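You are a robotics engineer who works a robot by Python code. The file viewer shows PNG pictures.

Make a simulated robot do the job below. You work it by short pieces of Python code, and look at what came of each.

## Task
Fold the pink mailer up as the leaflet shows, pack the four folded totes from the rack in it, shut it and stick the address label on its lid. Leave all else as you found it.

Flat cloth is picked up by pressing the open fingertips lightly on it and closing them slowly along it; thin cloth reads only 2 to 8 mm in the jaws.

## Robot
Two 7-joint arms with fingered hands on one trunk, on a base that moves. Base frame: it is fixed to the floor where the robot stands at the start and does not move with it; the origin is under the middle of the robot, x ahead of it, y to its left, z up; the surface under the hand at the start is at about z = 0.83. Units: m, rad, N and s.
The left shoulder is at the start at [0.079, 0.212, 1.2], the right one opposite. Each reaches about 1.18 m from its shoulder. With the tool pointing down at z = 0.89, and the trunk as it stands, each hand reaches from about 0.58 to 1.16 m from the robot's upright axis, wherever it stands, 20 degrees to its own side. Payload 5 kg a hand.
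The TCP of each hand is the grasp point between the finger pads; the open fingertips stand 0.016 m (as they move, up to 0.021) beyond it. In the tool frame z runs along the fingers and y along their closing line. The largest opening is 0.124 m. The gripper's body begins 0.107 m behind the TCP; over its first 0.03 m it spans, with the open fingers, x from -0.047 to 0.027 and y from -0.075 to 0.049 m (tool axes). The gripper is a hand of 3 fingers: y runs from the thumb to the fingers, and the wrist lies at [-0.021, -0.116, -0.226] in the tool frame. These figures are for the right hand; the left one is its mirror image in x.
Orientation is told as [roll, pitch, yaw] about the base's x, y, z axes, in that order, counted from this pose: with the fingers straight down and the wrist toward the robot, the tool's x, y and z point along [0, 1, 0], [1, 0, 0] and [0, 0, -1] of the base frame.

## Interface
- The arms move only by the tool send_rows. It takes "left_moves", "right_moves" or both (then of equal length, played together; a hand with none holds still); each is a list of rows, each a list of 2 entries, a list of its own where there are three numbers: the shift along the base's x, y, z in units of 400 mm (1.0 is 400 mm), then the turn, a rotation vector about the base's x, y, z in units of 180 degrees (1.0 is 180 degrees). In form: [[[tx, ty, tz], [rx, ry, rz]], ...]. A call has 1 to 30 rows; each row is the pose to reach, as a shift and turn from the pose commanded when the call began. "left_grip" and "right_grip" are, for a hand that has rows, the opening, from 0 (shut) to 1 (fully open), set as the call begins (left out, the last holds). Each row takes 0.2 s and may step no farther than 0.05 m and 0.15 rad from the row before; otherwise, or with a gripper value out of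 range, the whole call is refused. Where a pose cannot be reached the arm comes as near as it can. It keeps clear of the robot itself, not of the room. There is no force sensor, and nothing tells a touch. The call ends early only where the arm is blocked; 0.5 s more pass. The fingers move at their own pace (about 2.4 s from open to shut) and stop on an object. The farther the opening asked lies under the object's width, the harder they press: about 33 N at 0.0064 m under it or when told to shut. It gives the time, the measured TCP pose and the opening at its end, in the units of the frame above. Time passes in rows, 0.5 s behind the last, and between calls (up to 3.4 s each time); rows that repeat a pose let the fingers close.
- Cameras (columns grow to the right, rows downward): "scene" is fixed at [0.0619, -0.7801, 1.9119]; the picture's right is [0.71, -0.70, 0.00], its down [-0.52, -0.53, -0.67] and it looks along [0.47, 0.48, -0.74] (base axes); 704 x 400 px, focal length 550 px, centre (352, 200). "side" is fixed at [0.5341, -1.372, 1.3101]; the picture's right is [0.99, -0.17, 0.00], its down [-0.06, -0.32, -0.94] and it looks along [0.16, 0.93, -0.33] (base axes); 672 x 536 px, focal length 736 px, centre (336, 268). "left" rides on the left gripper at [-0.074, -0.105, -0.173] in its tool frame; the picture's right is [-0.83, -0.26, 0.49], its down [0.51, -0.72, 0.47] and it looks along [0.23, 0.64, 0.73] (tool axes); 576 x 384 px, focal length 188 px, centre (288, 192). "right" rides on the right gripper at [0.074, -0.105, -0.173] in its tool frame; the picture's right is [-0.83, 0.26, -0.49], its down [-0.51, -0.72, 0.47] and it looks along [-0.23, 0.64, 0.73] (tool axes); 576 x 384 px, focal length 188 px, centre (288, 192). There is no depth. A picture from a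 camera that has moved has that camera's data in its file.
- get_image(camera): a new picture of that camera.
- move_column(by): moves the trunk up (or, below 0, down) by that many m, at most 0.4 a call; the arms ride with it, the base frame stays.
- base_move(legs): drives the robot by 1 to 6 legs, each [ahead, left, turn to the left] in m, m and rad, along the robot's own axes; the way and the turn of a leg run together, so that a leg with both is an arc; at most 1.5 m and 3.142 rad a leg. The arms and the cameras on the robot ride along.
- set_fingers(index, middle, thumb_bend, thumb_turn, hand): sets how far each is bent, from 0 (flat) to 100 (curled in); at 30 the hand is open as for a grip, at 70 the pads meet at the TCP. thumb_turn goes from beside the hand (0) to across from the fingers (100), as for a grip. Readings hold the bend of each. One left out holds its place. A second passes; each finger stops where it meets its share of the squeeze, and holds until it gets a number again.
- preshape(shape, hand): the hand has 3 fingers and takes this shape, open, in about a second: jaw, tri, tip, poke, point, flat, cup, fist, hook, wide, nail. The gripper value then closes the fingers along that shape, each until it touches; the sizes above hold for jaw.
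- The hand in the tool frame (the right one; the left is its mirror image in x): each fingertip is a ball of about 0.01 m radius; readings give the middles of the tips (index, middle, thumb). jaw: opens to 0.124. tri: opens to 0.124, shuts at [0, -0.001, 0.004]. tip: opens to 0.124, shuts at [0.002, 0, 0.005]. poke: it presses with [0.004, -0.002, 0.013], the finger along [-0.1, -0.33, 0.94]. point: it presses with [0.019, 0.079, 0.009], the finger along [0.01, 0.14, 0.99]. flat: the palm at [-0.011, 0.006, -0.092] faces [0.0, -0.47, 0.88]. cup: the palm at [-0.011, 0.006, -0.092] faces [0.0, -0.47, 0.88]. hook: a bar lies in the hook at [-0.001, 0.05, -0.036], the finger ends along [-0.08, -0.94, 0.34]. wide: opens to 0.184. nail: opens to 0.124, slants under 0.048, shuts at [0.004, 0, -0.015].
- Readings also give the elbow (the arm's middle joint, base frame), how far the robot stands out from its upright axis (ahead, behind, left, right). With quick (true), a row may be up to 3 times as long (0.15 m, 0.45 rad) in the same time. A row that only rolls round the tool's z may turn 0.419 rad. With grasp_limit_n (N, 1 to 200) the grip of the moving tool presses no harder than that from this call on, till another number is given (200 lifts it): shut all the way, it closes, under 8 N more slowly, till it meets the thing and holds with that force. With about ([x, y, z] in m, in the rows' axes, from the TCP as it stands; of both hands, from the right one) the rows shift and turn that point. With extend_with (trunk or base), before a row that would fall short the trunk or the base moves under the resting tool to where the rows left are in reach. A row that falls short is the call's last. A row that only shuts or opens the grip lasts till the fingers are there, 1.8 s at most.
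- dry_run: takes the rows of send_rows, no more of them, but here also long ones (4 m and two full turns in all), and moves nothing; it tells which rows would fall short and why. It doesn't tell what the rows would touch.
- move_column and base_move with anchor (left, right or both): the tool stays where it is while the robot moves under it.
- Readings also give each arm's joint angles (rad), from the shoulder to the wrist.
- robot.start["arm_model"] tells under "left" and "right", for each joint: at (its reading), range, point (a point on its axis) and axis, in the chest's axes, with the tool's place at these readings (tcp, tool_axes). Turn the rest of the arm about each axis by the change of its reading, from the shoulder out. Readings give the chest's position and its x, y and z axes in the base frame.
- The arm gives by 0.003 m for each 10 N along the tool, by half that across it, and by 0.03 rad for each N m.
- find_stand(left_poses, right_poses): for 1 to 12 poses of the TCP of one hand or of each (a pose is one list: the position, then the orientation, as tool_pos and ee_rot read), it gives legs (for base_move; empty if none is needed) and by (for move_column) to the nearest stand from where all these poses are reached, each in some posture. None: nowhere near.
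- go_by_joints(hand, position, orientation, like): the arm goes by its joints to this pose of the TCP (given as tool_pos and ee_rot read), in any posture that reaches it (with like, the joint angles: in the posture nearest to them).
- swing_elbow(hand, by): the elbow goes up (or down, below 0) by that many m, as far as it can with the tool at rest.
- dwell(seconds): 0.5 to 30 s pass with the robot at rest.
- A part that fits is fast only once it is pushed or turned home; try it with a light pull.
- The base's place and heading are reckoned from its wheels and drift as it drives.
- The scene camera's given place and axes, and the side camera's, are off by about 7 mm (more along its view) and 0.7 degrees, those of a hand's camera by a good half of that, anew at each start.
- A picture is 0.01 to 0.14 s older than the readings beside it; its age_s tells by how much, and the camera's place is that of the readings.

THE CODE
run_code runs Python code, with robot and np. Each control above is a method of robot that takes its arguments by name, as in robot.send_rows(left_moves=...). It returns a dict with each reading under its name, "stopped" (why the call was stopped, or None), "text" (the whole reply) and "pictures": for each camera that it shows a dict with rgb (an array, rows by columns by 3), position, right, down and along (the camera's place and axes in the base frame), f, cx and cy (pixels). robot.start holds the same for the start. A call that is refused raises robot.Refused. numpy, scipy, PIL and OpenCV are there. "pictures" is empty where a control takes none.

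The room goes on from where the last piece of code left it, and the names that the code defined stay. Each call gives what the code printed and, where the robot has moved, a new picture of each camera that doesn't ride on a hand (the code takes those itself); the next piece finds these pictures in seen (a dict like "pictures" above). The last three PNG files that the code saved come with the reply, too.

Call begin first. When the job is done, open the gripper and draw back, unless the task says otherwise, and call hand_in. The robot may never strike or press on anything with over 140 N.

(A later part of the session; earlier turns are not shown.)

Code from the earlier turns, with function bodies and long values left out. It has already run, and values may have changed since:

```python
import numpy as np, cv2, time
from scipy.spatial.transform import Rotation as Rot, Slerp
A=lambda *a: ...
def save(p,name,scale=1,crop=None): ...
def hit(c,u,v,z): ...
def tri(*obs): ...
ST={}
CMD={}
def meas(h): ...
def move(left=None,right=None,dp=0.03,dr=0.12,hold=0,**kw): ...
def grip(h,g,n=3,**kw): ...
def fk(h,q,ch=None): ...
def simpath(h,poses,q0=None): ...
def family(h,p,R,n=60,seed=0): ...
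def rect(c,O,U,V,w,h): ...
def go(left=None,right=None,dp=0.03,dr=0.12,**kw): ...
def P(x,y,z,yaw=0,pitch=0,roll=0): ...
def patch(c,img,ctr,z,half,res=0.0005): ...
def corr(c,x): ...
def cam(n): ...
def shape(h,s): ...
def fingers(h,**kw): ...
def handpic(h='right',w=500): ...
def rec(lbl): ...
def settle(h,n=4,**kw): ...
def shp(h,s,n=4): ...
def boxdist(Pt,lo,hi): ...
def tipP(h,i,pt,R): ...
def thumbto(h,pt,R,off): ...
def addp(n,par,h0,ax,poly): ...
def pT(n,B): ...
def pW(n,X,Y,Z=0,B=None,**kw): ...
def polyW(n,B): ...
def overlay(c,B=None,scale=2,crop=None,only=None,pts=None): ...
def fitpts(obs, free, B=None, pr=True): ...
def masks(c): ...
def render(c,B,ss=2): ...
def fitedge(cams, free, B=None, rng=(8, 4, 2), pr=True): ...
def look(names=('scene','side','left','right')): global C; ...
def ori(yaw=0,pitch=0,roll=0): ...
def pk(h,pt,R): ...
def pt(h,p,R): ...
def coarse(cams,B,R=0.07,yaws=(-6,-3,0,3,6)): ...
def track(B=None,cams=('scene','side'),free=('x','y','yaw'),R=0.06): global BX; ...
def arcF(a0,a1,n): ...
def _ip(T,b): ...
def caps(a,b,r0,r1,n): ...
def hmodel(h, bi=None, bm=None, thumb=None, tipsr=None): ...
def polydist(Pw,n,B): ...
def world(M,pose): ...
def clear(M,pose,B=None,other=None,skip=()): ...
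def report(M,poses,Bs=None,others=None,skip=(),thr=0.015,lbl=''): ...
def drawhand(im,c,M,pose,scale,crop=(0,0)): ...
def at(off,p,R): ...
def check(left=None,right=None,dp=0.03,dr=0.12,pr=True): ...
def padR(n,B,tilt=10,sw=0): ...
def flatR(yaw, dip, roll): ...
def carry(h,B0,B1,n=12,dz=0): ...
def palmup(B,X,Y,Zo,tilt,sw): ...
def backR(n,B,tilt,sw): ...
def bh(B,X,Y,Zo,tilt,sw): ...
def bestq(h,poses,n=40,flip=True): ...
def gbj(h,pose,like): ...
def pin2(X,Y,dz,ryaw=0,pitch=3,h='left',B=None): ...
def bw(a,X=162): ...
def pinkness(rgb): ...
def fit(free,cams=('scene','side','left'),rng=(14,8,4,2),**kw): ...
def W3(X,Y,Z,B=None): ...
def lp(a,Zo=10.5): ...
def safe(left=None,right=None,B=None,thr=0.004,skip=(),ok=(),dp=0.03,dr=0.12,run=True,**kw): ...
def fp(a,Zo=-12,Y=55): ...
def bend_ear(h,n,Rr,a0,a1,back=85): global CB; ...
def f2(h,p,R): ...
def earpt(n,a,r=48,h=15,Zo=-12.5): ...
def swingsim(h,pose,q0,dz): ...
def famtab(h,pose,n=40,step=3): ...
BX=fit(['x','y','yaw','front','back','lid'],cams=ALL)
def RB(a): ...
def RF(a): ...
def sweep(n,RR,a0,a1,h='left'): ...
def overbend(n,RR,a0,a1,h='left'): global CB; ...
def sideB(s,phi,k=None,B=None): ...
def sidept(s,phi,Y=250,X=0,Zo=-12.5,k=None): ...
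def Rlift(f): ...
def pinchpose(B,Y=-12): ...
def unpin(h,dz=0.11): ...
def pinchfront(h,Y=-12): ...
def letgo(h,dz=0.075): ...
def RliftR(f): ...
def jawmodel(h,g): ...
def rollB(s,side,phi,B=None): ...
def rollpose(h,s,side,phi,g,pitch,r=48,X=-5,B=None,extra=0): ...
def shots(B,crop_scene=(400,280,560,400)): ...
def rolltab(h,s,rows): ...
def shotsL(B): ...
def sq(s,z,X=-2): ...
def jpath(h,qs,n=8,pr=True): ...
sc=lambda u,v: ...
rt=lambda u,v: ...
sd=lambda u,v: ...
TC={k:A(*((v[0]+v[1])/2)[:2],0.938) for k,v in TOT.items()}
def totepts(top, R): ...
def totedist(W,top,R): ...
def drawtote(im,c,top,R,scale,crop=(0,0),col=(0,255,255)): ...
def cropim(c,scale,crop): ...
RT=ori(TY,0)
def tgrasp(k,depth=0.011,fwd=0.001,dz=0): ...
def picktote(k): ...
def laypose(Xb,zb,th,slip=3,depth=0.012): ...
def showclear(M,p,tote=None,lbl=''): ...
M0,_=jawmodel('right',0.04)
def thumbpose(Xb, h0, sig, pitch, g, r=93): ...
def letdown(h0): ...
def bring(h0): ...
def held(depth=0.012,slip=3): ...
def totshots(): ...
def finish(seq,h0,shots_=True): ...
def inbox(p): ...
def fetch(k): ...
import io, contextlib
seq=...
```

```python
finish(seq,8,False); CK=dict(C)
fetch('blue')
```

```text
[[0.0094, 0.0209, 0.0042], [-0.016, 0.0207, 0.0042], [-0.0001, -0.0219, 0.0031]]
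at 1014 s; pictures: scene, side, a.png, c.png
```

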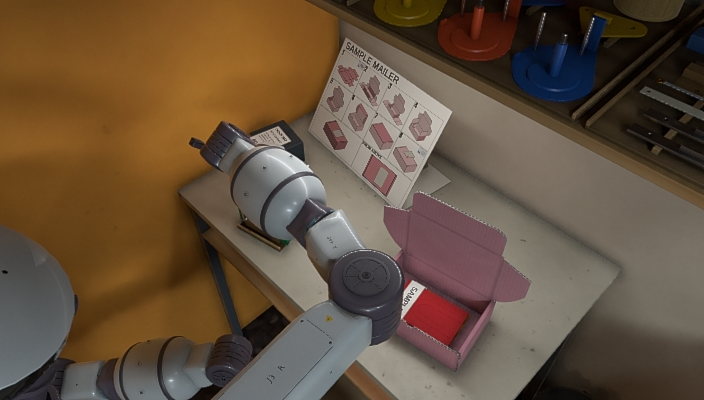

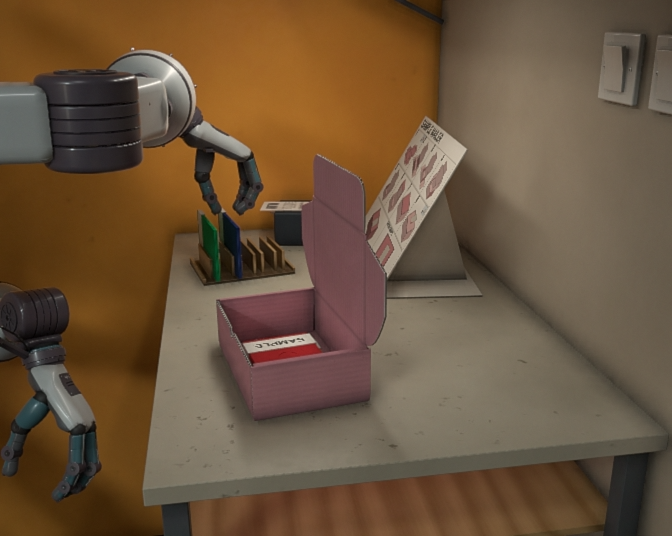

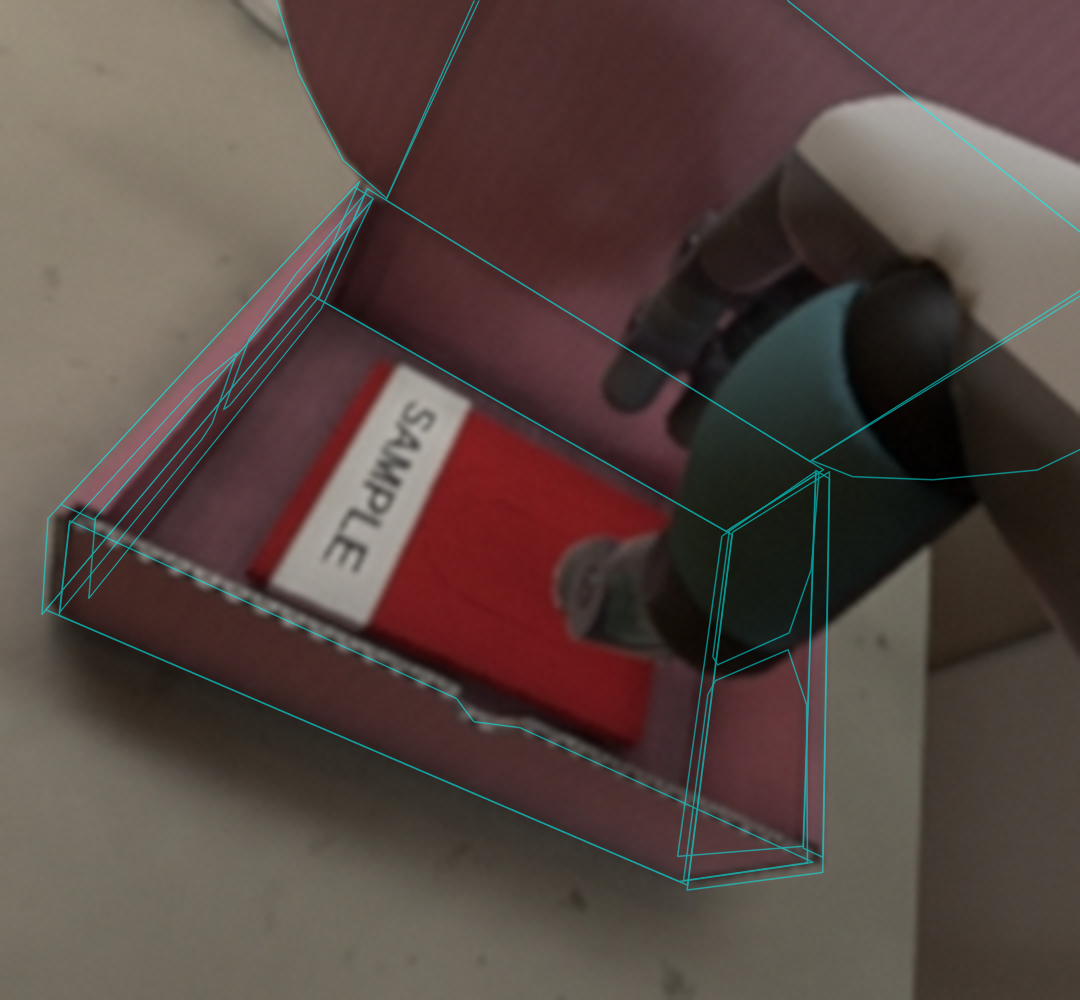

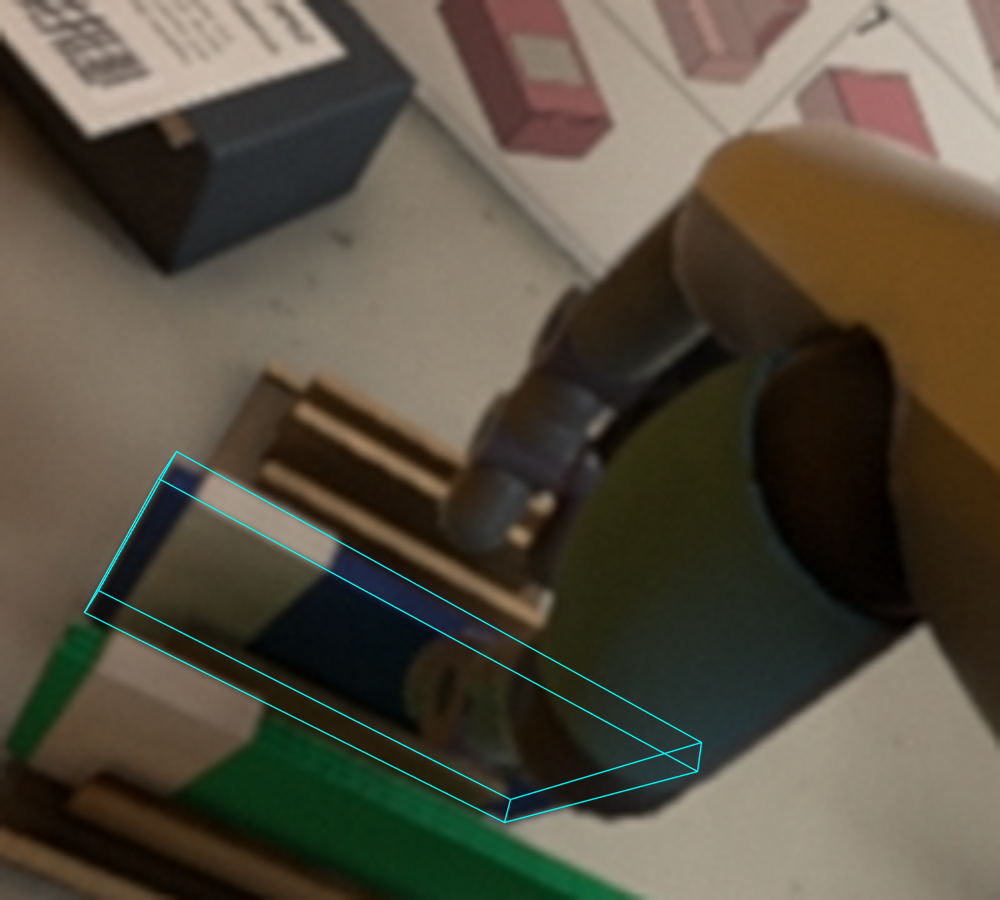

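```python
for u,v in ((382,358),(250,578),(637,745)): print(inbox(hit(CK['right'],130+u/4,110+v/4,0.848)))
picktote('blue')
Xb=55
with contextlib.redirect_stdout(io.StringIO()): seq=bring(16)
look(); totshots(); assert ST['right_finger_gap']>0.001
save(C['side'],'b',4,(190,220,400,430))
finish(seq,16,False); CK=dict(C)
fetch('green')
```

```text
[53.1 77.2 16. ]
[-49.7  73.8  16. ]
[-45.2 -78.2  16. ]
blue gap 0.0047 [ 0.0092  0.0102 -0.0137] [-0.3 -0.   0.4]
gap 0.0047
[[0.0079, 0.0206, 0.0053], [-0.0159, 0.0207, 0.0047], [-0.0006, -0.0222, 0.0036]]
at 1041 s; pictures: scene, side, b.png, a.png, c.png
```

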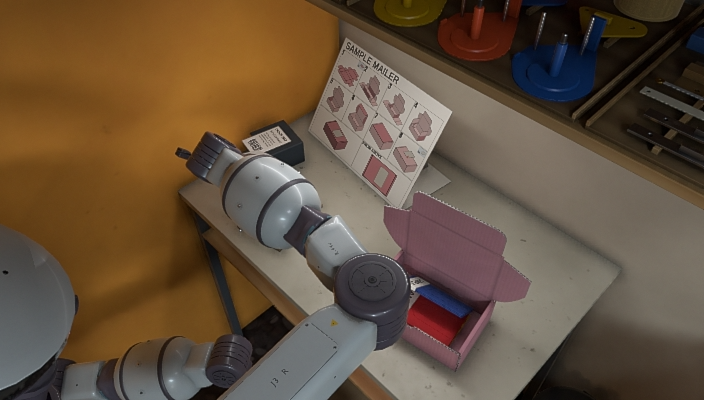

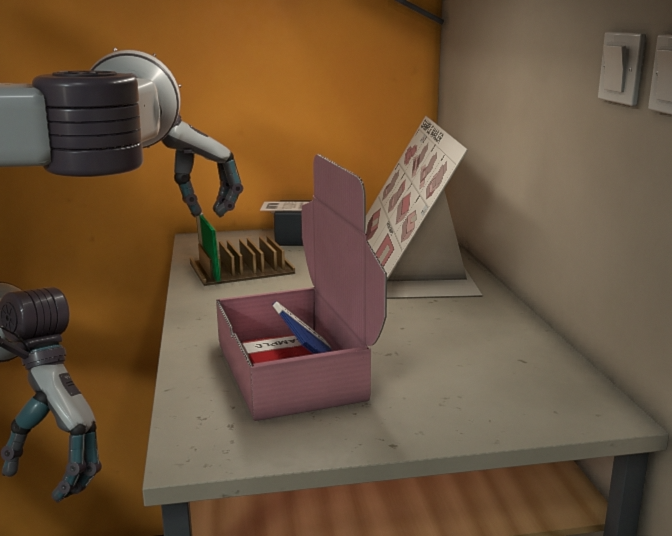

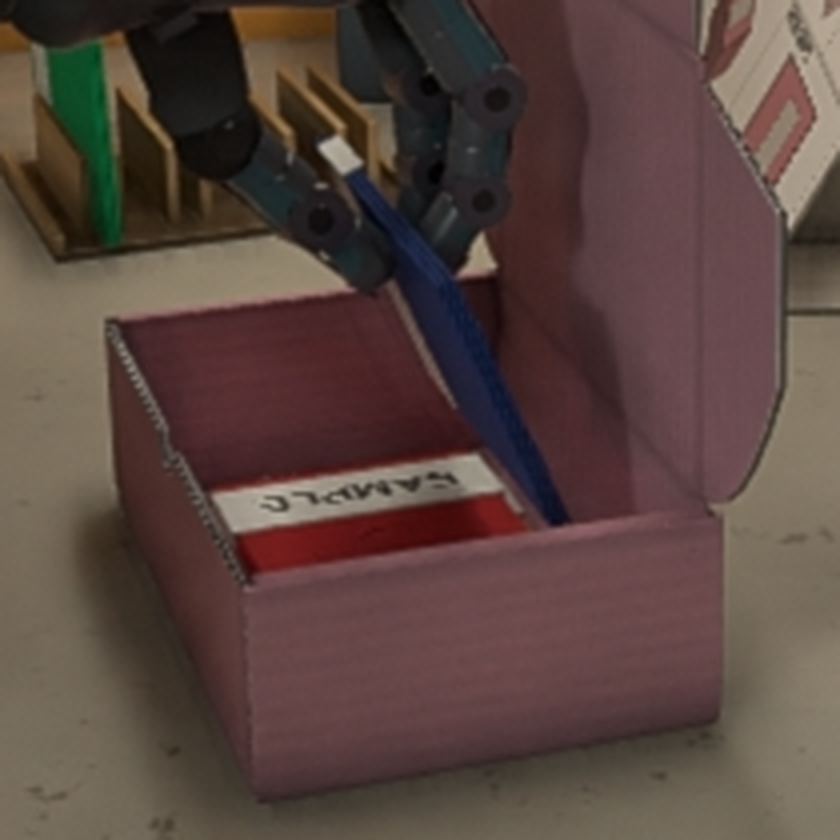

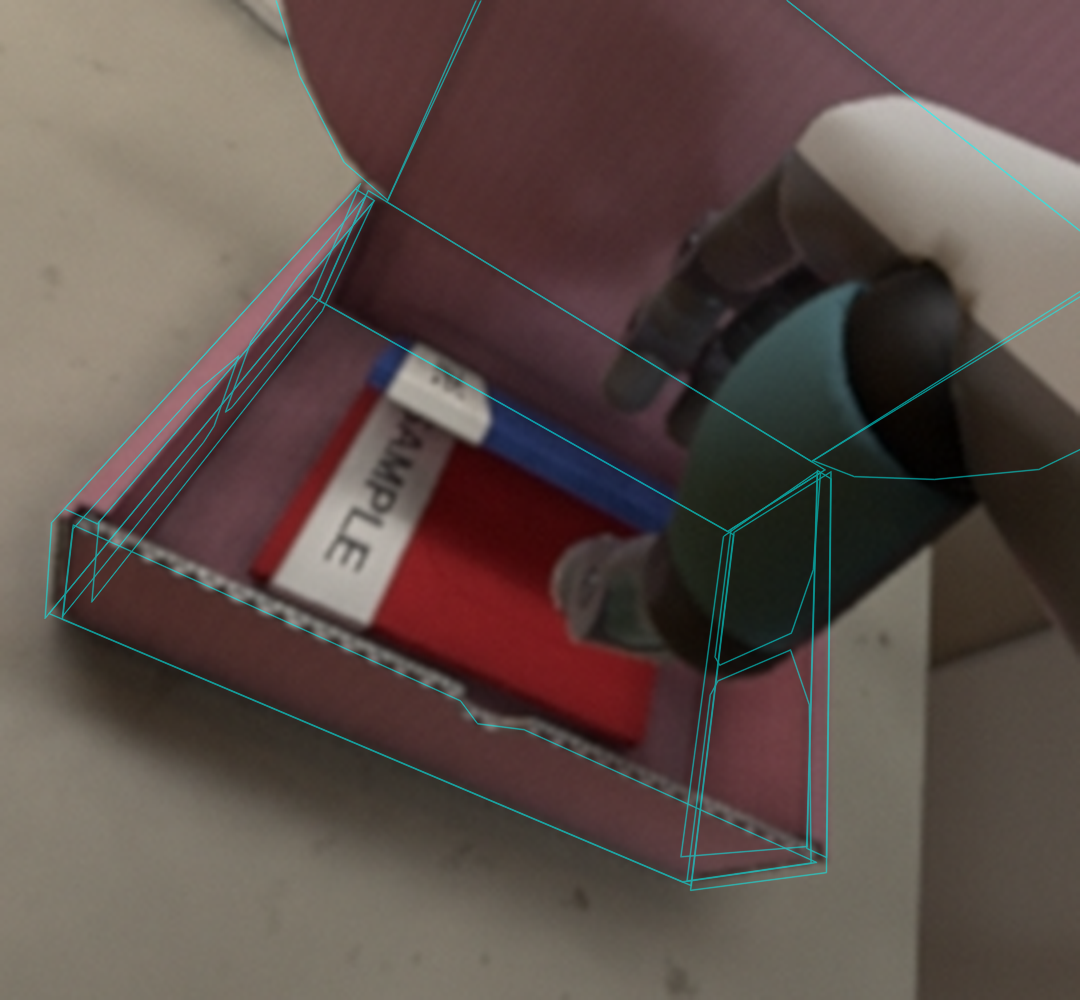

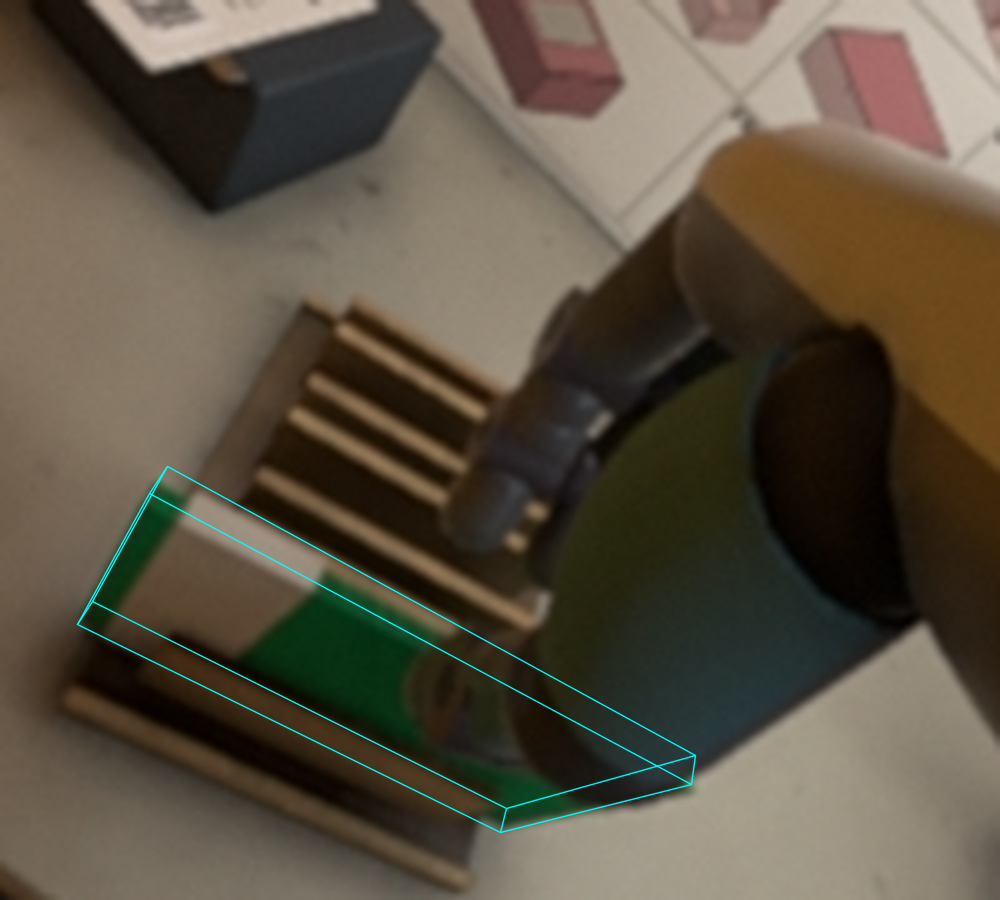

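```python
go(right=[tgrasp('green',0.012,0,dz=0.09),(A(0.56,-0.15,1.04),RT),(W3(-45,0,170),ori(BX['yaw'],-5))],dp=0.025,hold=1)
move(right=[(W3(-60,-70,140),ori(BX['yaw'],0))],dp=0.02,hold=1,right_grip=0.3)
look(); save(C['right'],'a',6,(120,100,320,270)); save(C['side'],'b',7,(230,270,370,380)); save(C['scene'],'c',7,(360,240,500,380))
```

```text
at 1047 s; pictures: scene, side, a.png, b.png, c.png
```

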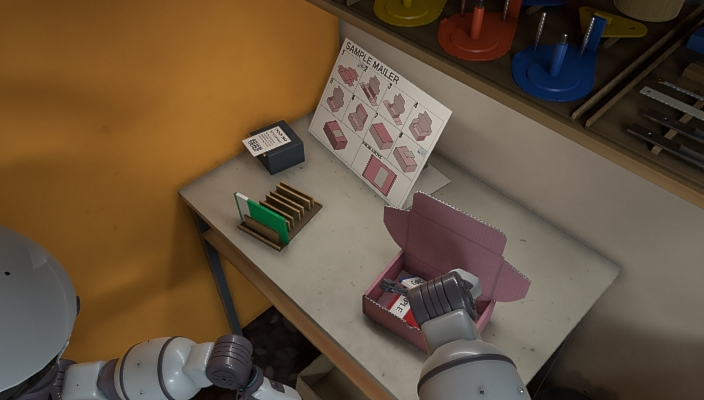

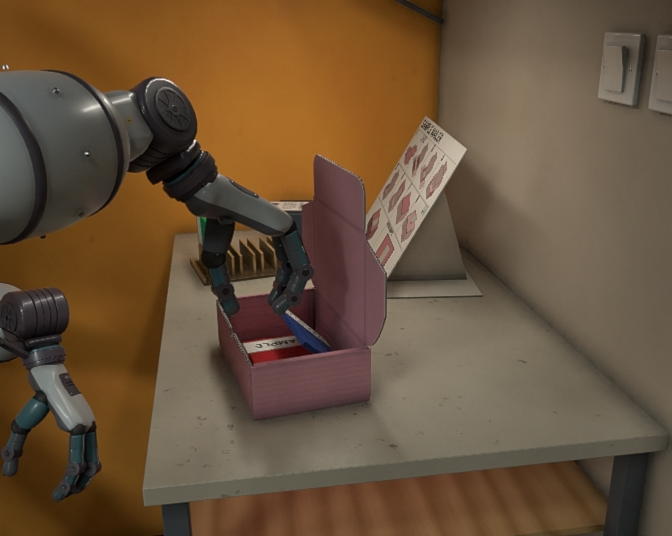

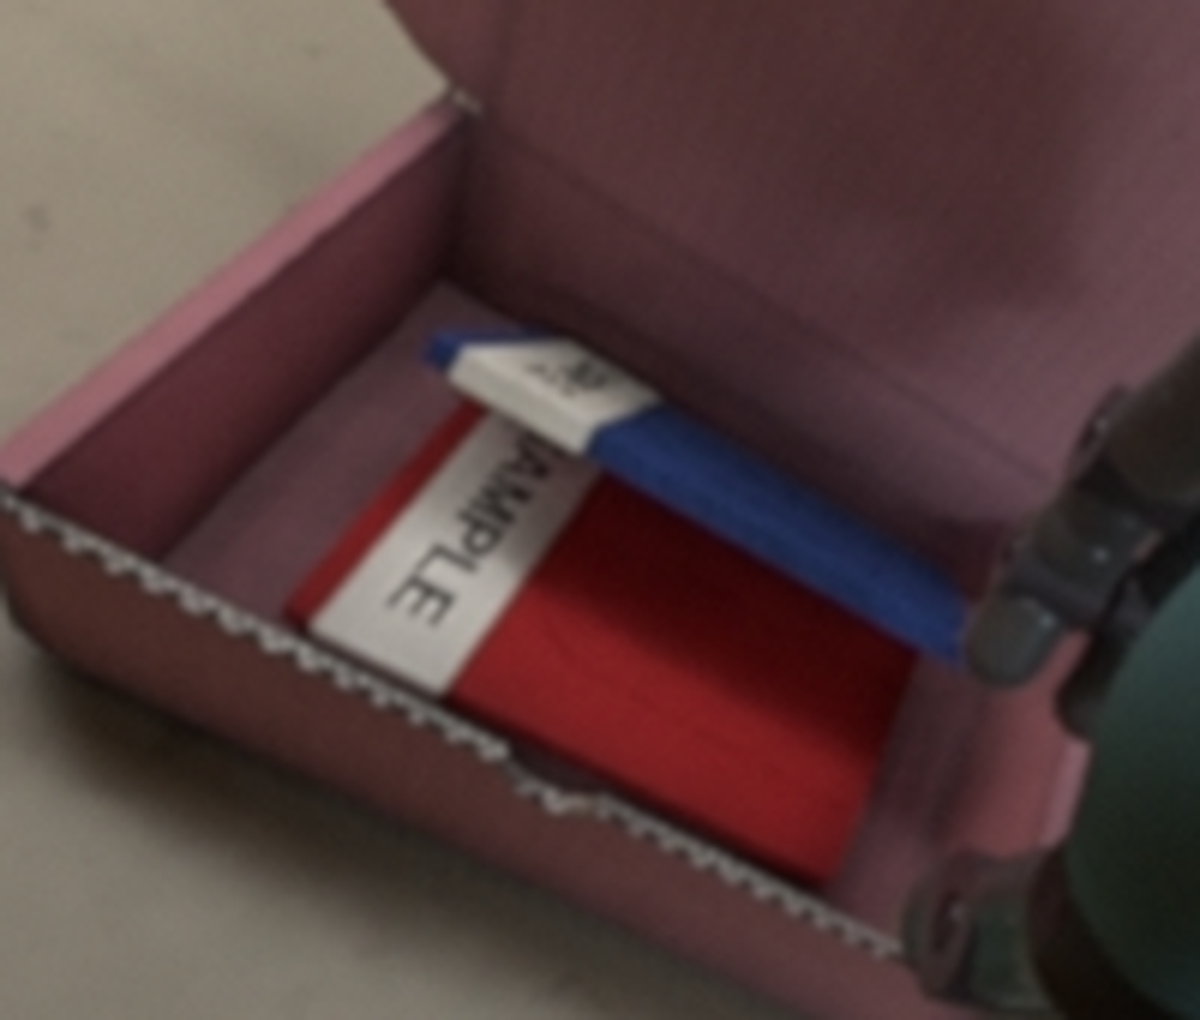

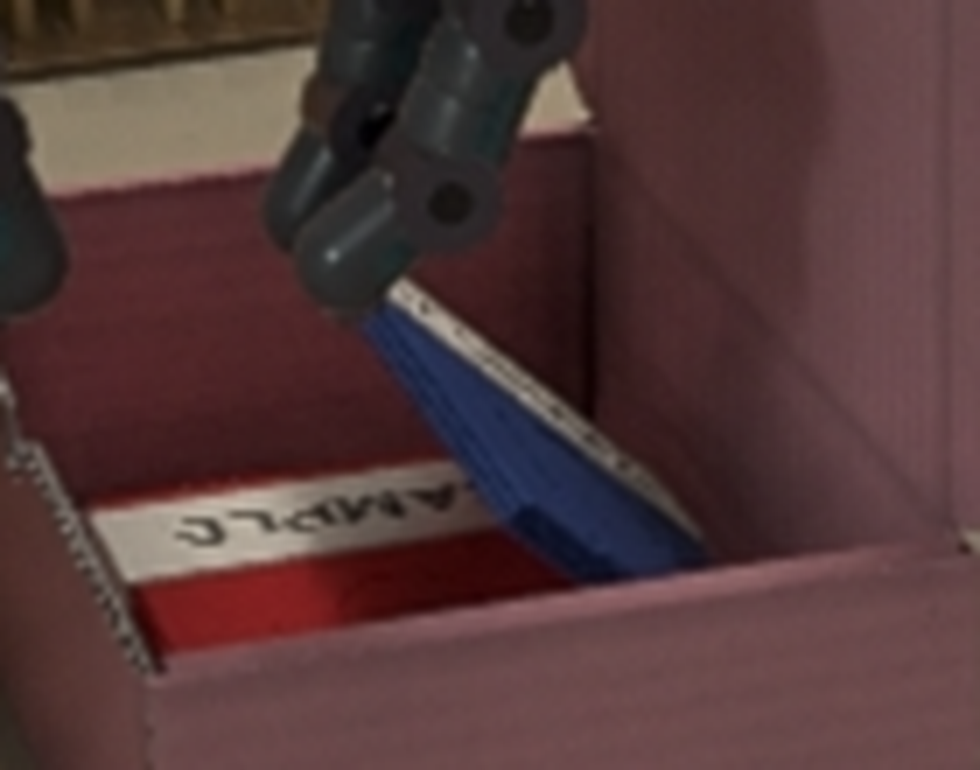

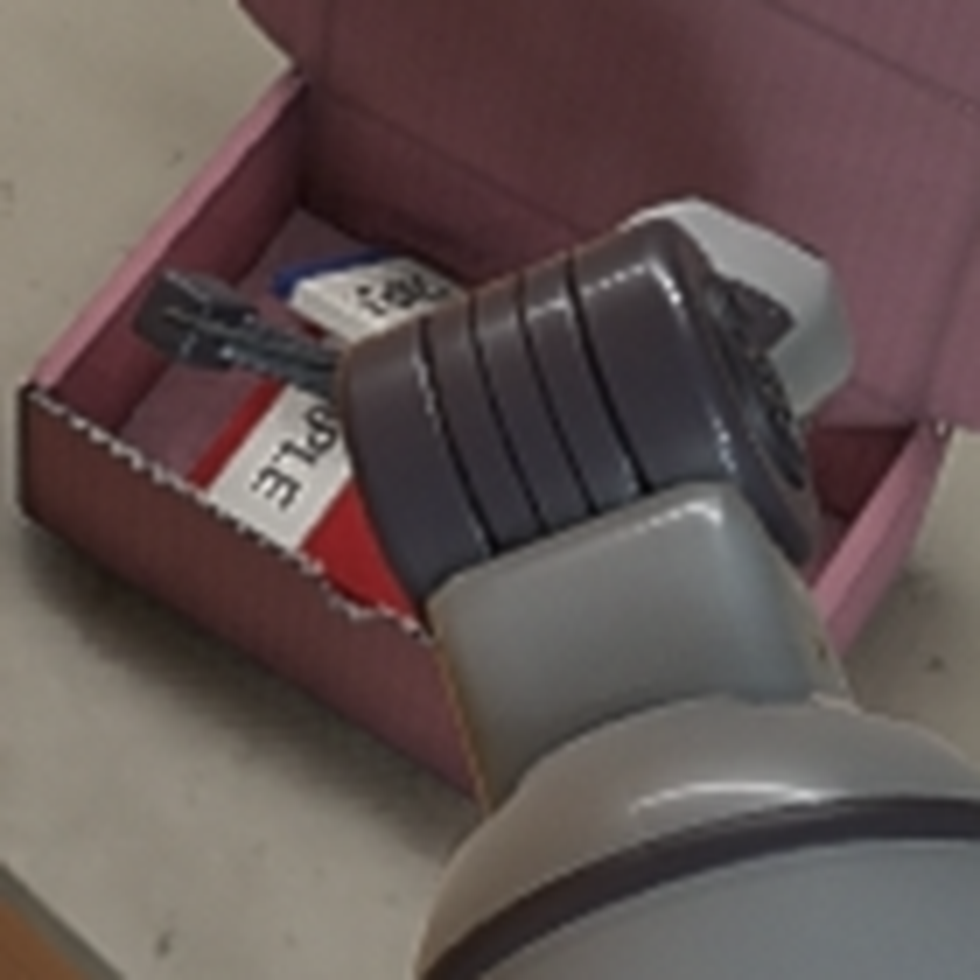

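```python
rt=lambda u,v:(C['right'],120+u/6,100+v/6); sd=lambda u,v:(C['side'],230+u/7,270+v/7); sc=lambda u,v:(C['scene'],360+u/7,240+v/7)
for o in ([rt(592,440),sd(372,314)],[rt(432,348),sc(280,277)],[rt(965,652),sd(518,515)],[rt(665,402),sd(712,557)]):
    p,res=tri(*o); print(inbox(p),res)
```

```text
[ 5.5 34.1 69.9] [array([-0.1,  0.1]), array([ 0.1, -0.1])]
[23.7 85.5 43.3] [array([-0.4, -0.5]), array([0.3, 0.3])]
[  4.4 -75.3  73.3] [array([-0.1,  0.3]), array([ 0.3, -0.2])]
[77.9 32.6  4.4] [array([-0.1,  0.1]), array([ 0.1, -0.1])]
at 1047 s; pictures: none, as the robot has not moved
```

```python
Rt=ori(BX['yaw'],-47); top=W3(4.5,0,71.5)
Rg=ori(BX['yaw'],-39); g0=(top+Rt@A(0.002,0,0.012),Rg); g1=(top+Rt@A(0.002,0,-0.018)+A(0,0,0.003),Rg); g2=(g1[0]+A(0,0,0.05),ori(BX['yaw'],-25))
for p in (g2,g1,g0): showclear(jawmodel('right',0.24)[0],p,(top,Rt))
showclear(M0,g0,(top,Rt))
move(right=[g2],dp=0.02,right_grip=0.24)
go(right=[g1],dp=0.01); go(right=[g0],dp=0.006,hold=1)
look(('right','side')); save(C['right'],'c',4,(170,110,420,340))
grip('right',0,grasp_limit_n=15); print(ST['right_finger_gap'],np.array(ST['right_fingertips'])[:,1])
p1=(g0[0]+Rt@A(0,0,-0.02)+A(0,0,0.025),Rg); showclear(M0,p1)
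go(right=[p1],dp=0.005,hold=1)
look(); totshots()
```

```text
tcp [ -9.   2. 137.]  | tote thumb 51 fingers 59
 tcp [-9.  2. 87.] front 16(t2) | tote thumb 17 fingers 15
 tcp [13.  2. 63.] front 8(t1); lid 23(m2) | tote thumb 10 fingers 9
 tcp [13.  2. 63.] front 10(t1) | tote thumb -2 fingers -3
0.0037 [ 0.0101  0.0115 -0.0145]
 tcp [ -1.   2. 102.]
at 1055 s; pictures: scene, side, c.png, a.png, b.png
```

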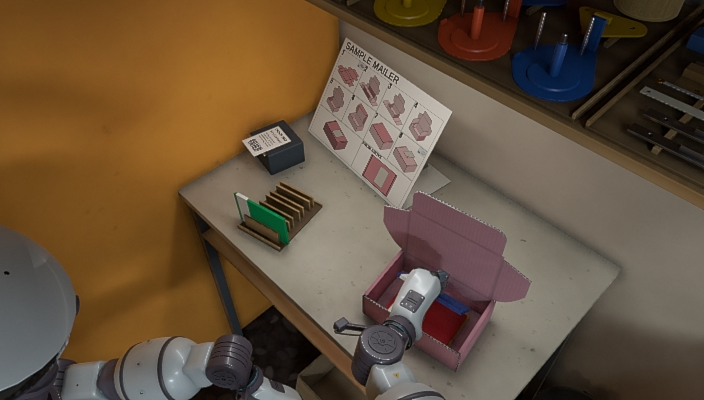

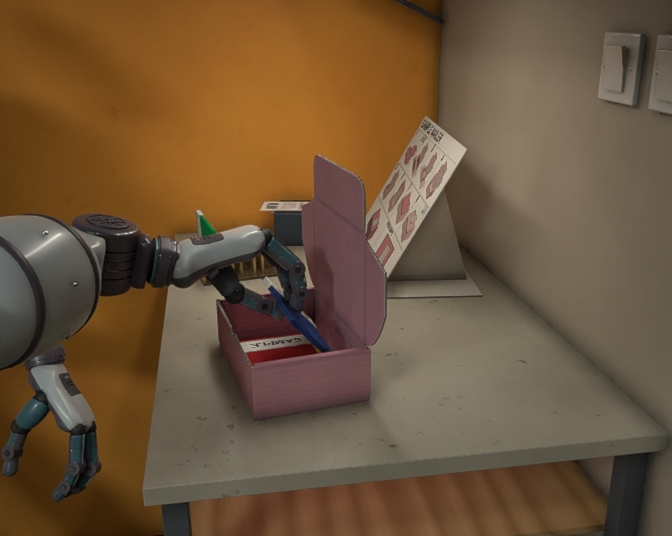

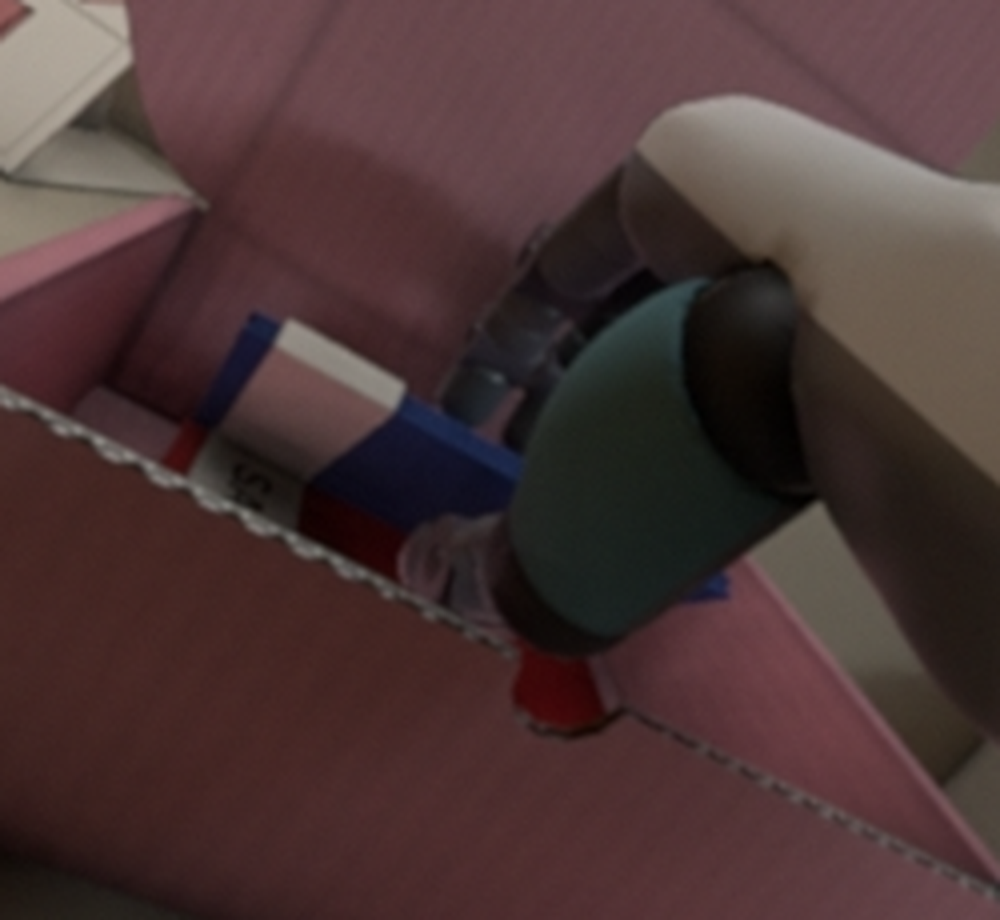

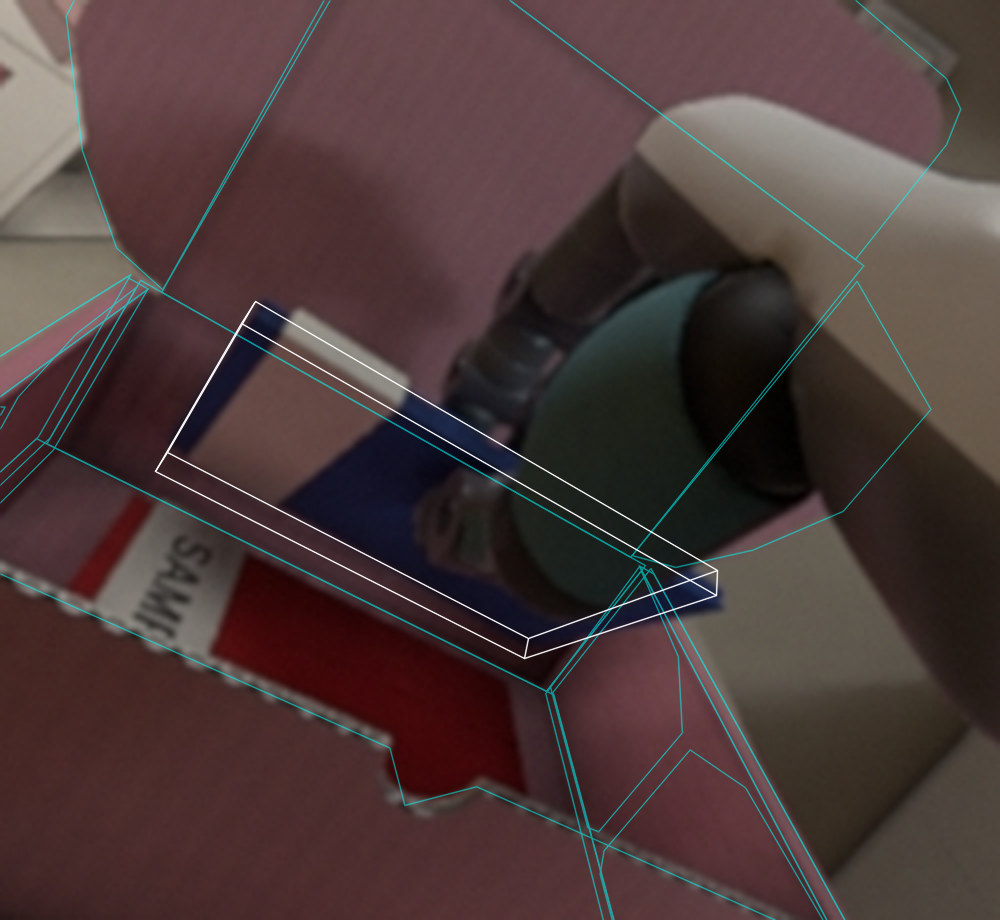

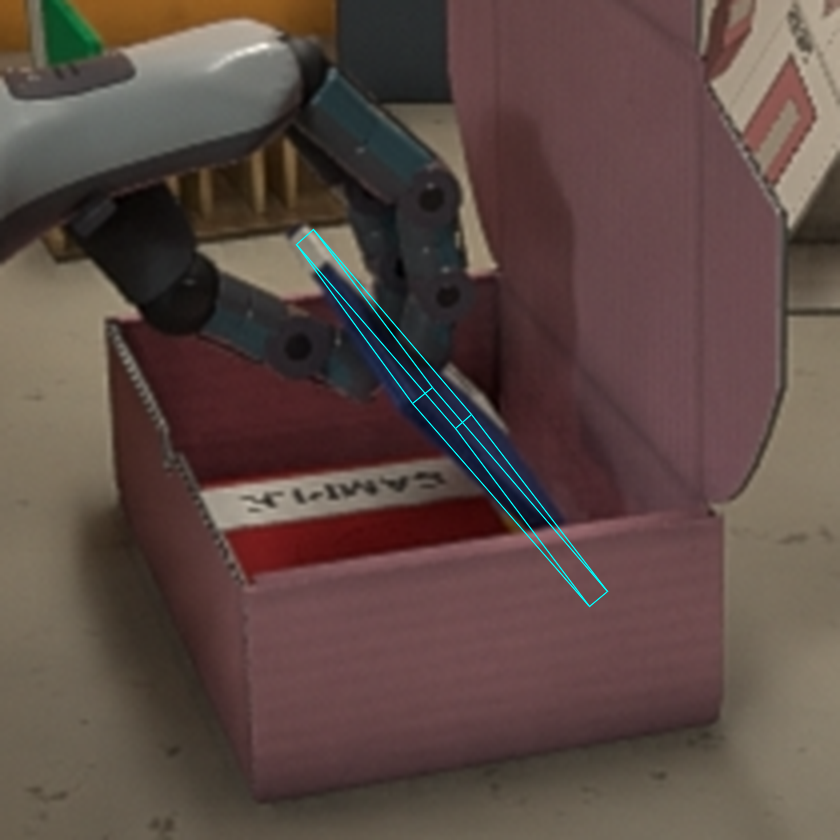

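```python
for u,v in ((138,494),(245,553),(507,686)): print(inbox(hit(C['right'],170+u/4,110+v/4,0.848)))
for u,v in ((440,457),(500,529),(205,487)): print(inbox(hit(C['side'],190+u/4,220+v/4,0.848)))
```

```text
[49.  77.1 16. ]
[45.6 35.5 16. ]
[ 43.2 -76.9  16. ]
[41.6 76.4 16. ]
[44.3  8.8 16. ]
[-48.4  79.7  16. ]
at 1055 s; pictures: none, as the robot has not moved
```

```python
SL=-3
seq=[laypose(30,70,25,SL),laypose(-40,45,5,SL),laypose(-66,30,-3,SL)]
for p,t in seq: showclear(M0,p,t)
go(right=[p for p,t in seq],dp=0.01,dr=0.07,hold=1)
look()
def totshots(slip=3):
    cr=(150,110,420,360); im=overlay(C['right'],BX,scale=4,crop=cr); im=np.ascontiguousarray(np.array(im)); drawtote(im,C['right'],*held2(slip),4,cr,(255,255,255)); save(im,'a')
    cr=(190,220,400,430); im=cropim(C['side'],4,cr); drawtote(im,C['side'],*held2(slip),4,cr); save(im,'b')
def held2(slip,depth=0.012):
    p,R=meas('right'); Rt=Rot.from_rotvec(np.radians(slip)*R[:,0]).as_matrix()@R; return (p-Rt@A(0.002,0,depth),Rt)
totshots(SL); print(inbox(held2(SL)[0]+held2(SL)[1]@A(0,0,0.101)))
```

```text
tcp [-12.   2. 149.]  | tote thumb -2 fingers -3
 tcp [-52.   2. 133.]  | tote thumb -2 fingers -3
 tcp [-66.   2. 119.]  | tote thumb -2 fingers -3
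[-64.2  -1.2  29.8]
at 1058 s; pictures: scene, side, a.png, b.png
```

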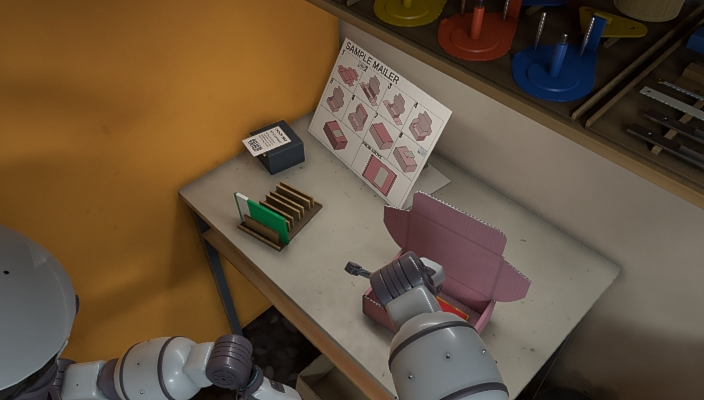

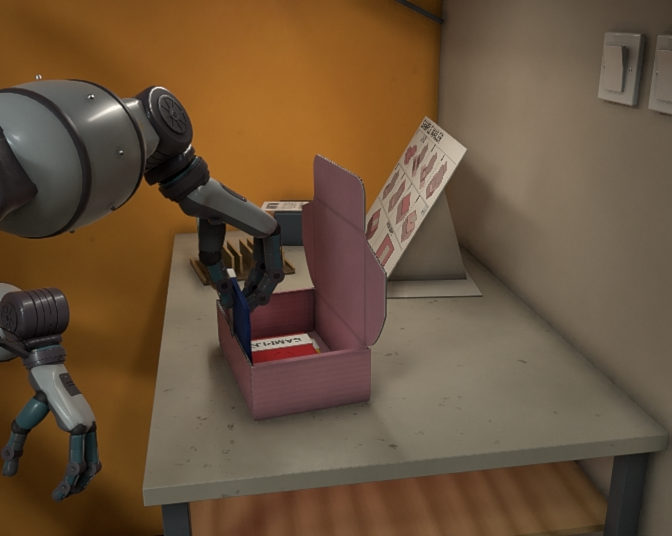

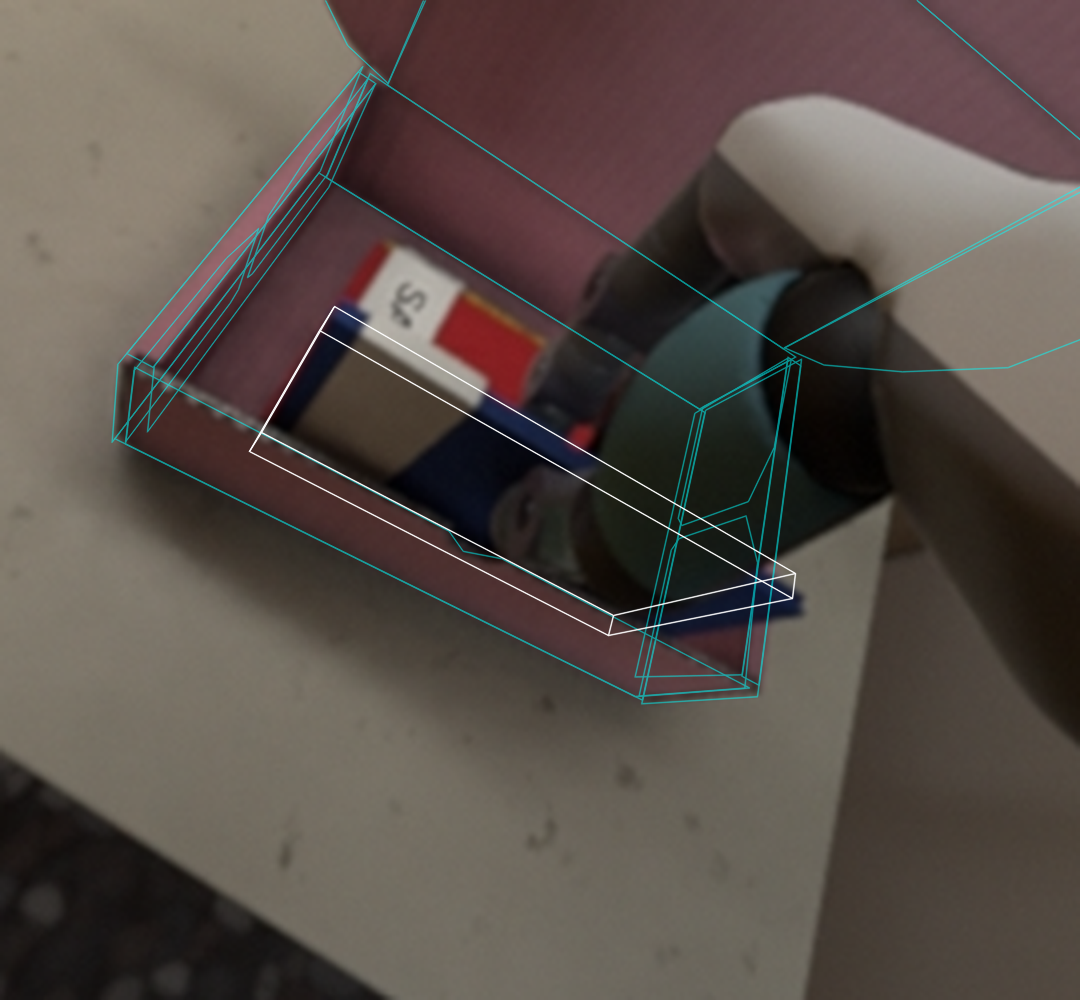

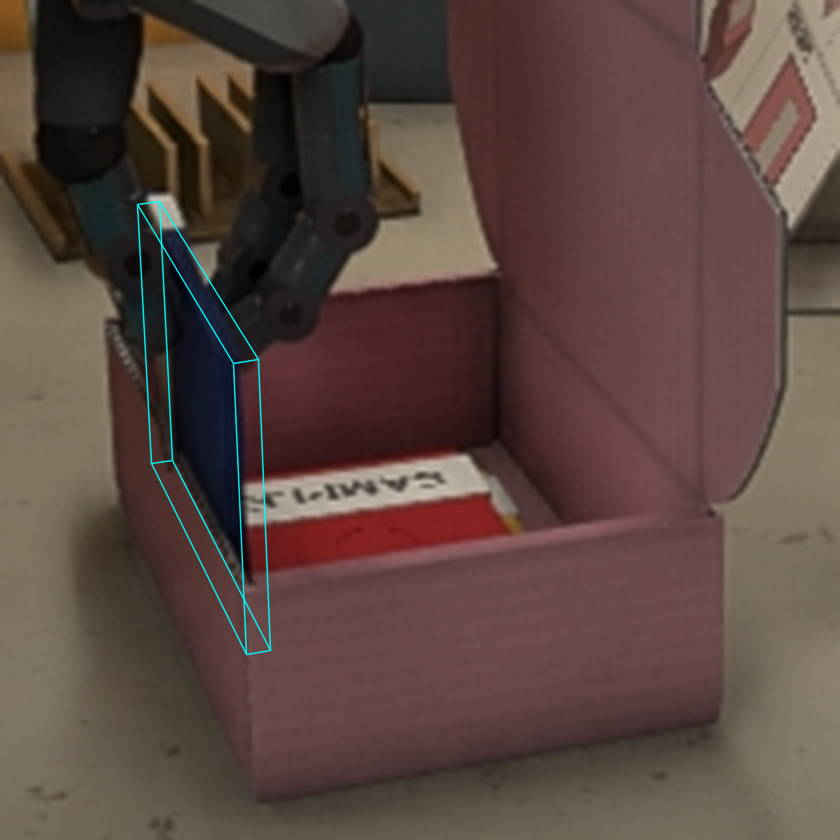

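```python
DY=3.2
def laypose(Xb,zb,th,slip=3,depth=0.012,dy=None):
    dy=DY if dy is None else dy
    Rt=ori(BX['yaw'],-(th-slip)); R=ori(BX['yaw'],-th); bot=W3(Xb,0,zb)
    tcp=bot-Rt@A(0,0,0.101-depth)+Rt@A(0.002,0,0)
    R=Rot.from_rotvec(-np.radians(dy)*Rt[:,2]).as_matrix()@R
    return (tcp,R),(bot-Rt@A(0,0,0.101),Rt)
go(right=[laypose(-64.5,28,-3,SL)[0]],dp=0.005,hold=1)
look(); save(C['side'],'c',4,(190,220,400,430))
go(right=[laypose(-64.5,4,-3,SL)[0]],dp=0.004,hold=1)
print(((meas('right')[0]-CMD['right'][0])*1000).round(1))
go(right=[laypose(-31,4,-3,SL)[0]],dp=0.004,hold=1)
print(((meas('right')[0]-CMD['right'][0])*1000).round(1))
look(); totshots(SL)
```

```text
[ 1.1 -0.9 -1.3]
[ 0.4  0.2 -0.2]
at 1063 s; pictures: scene, side, c.png, a.png, b.png
```

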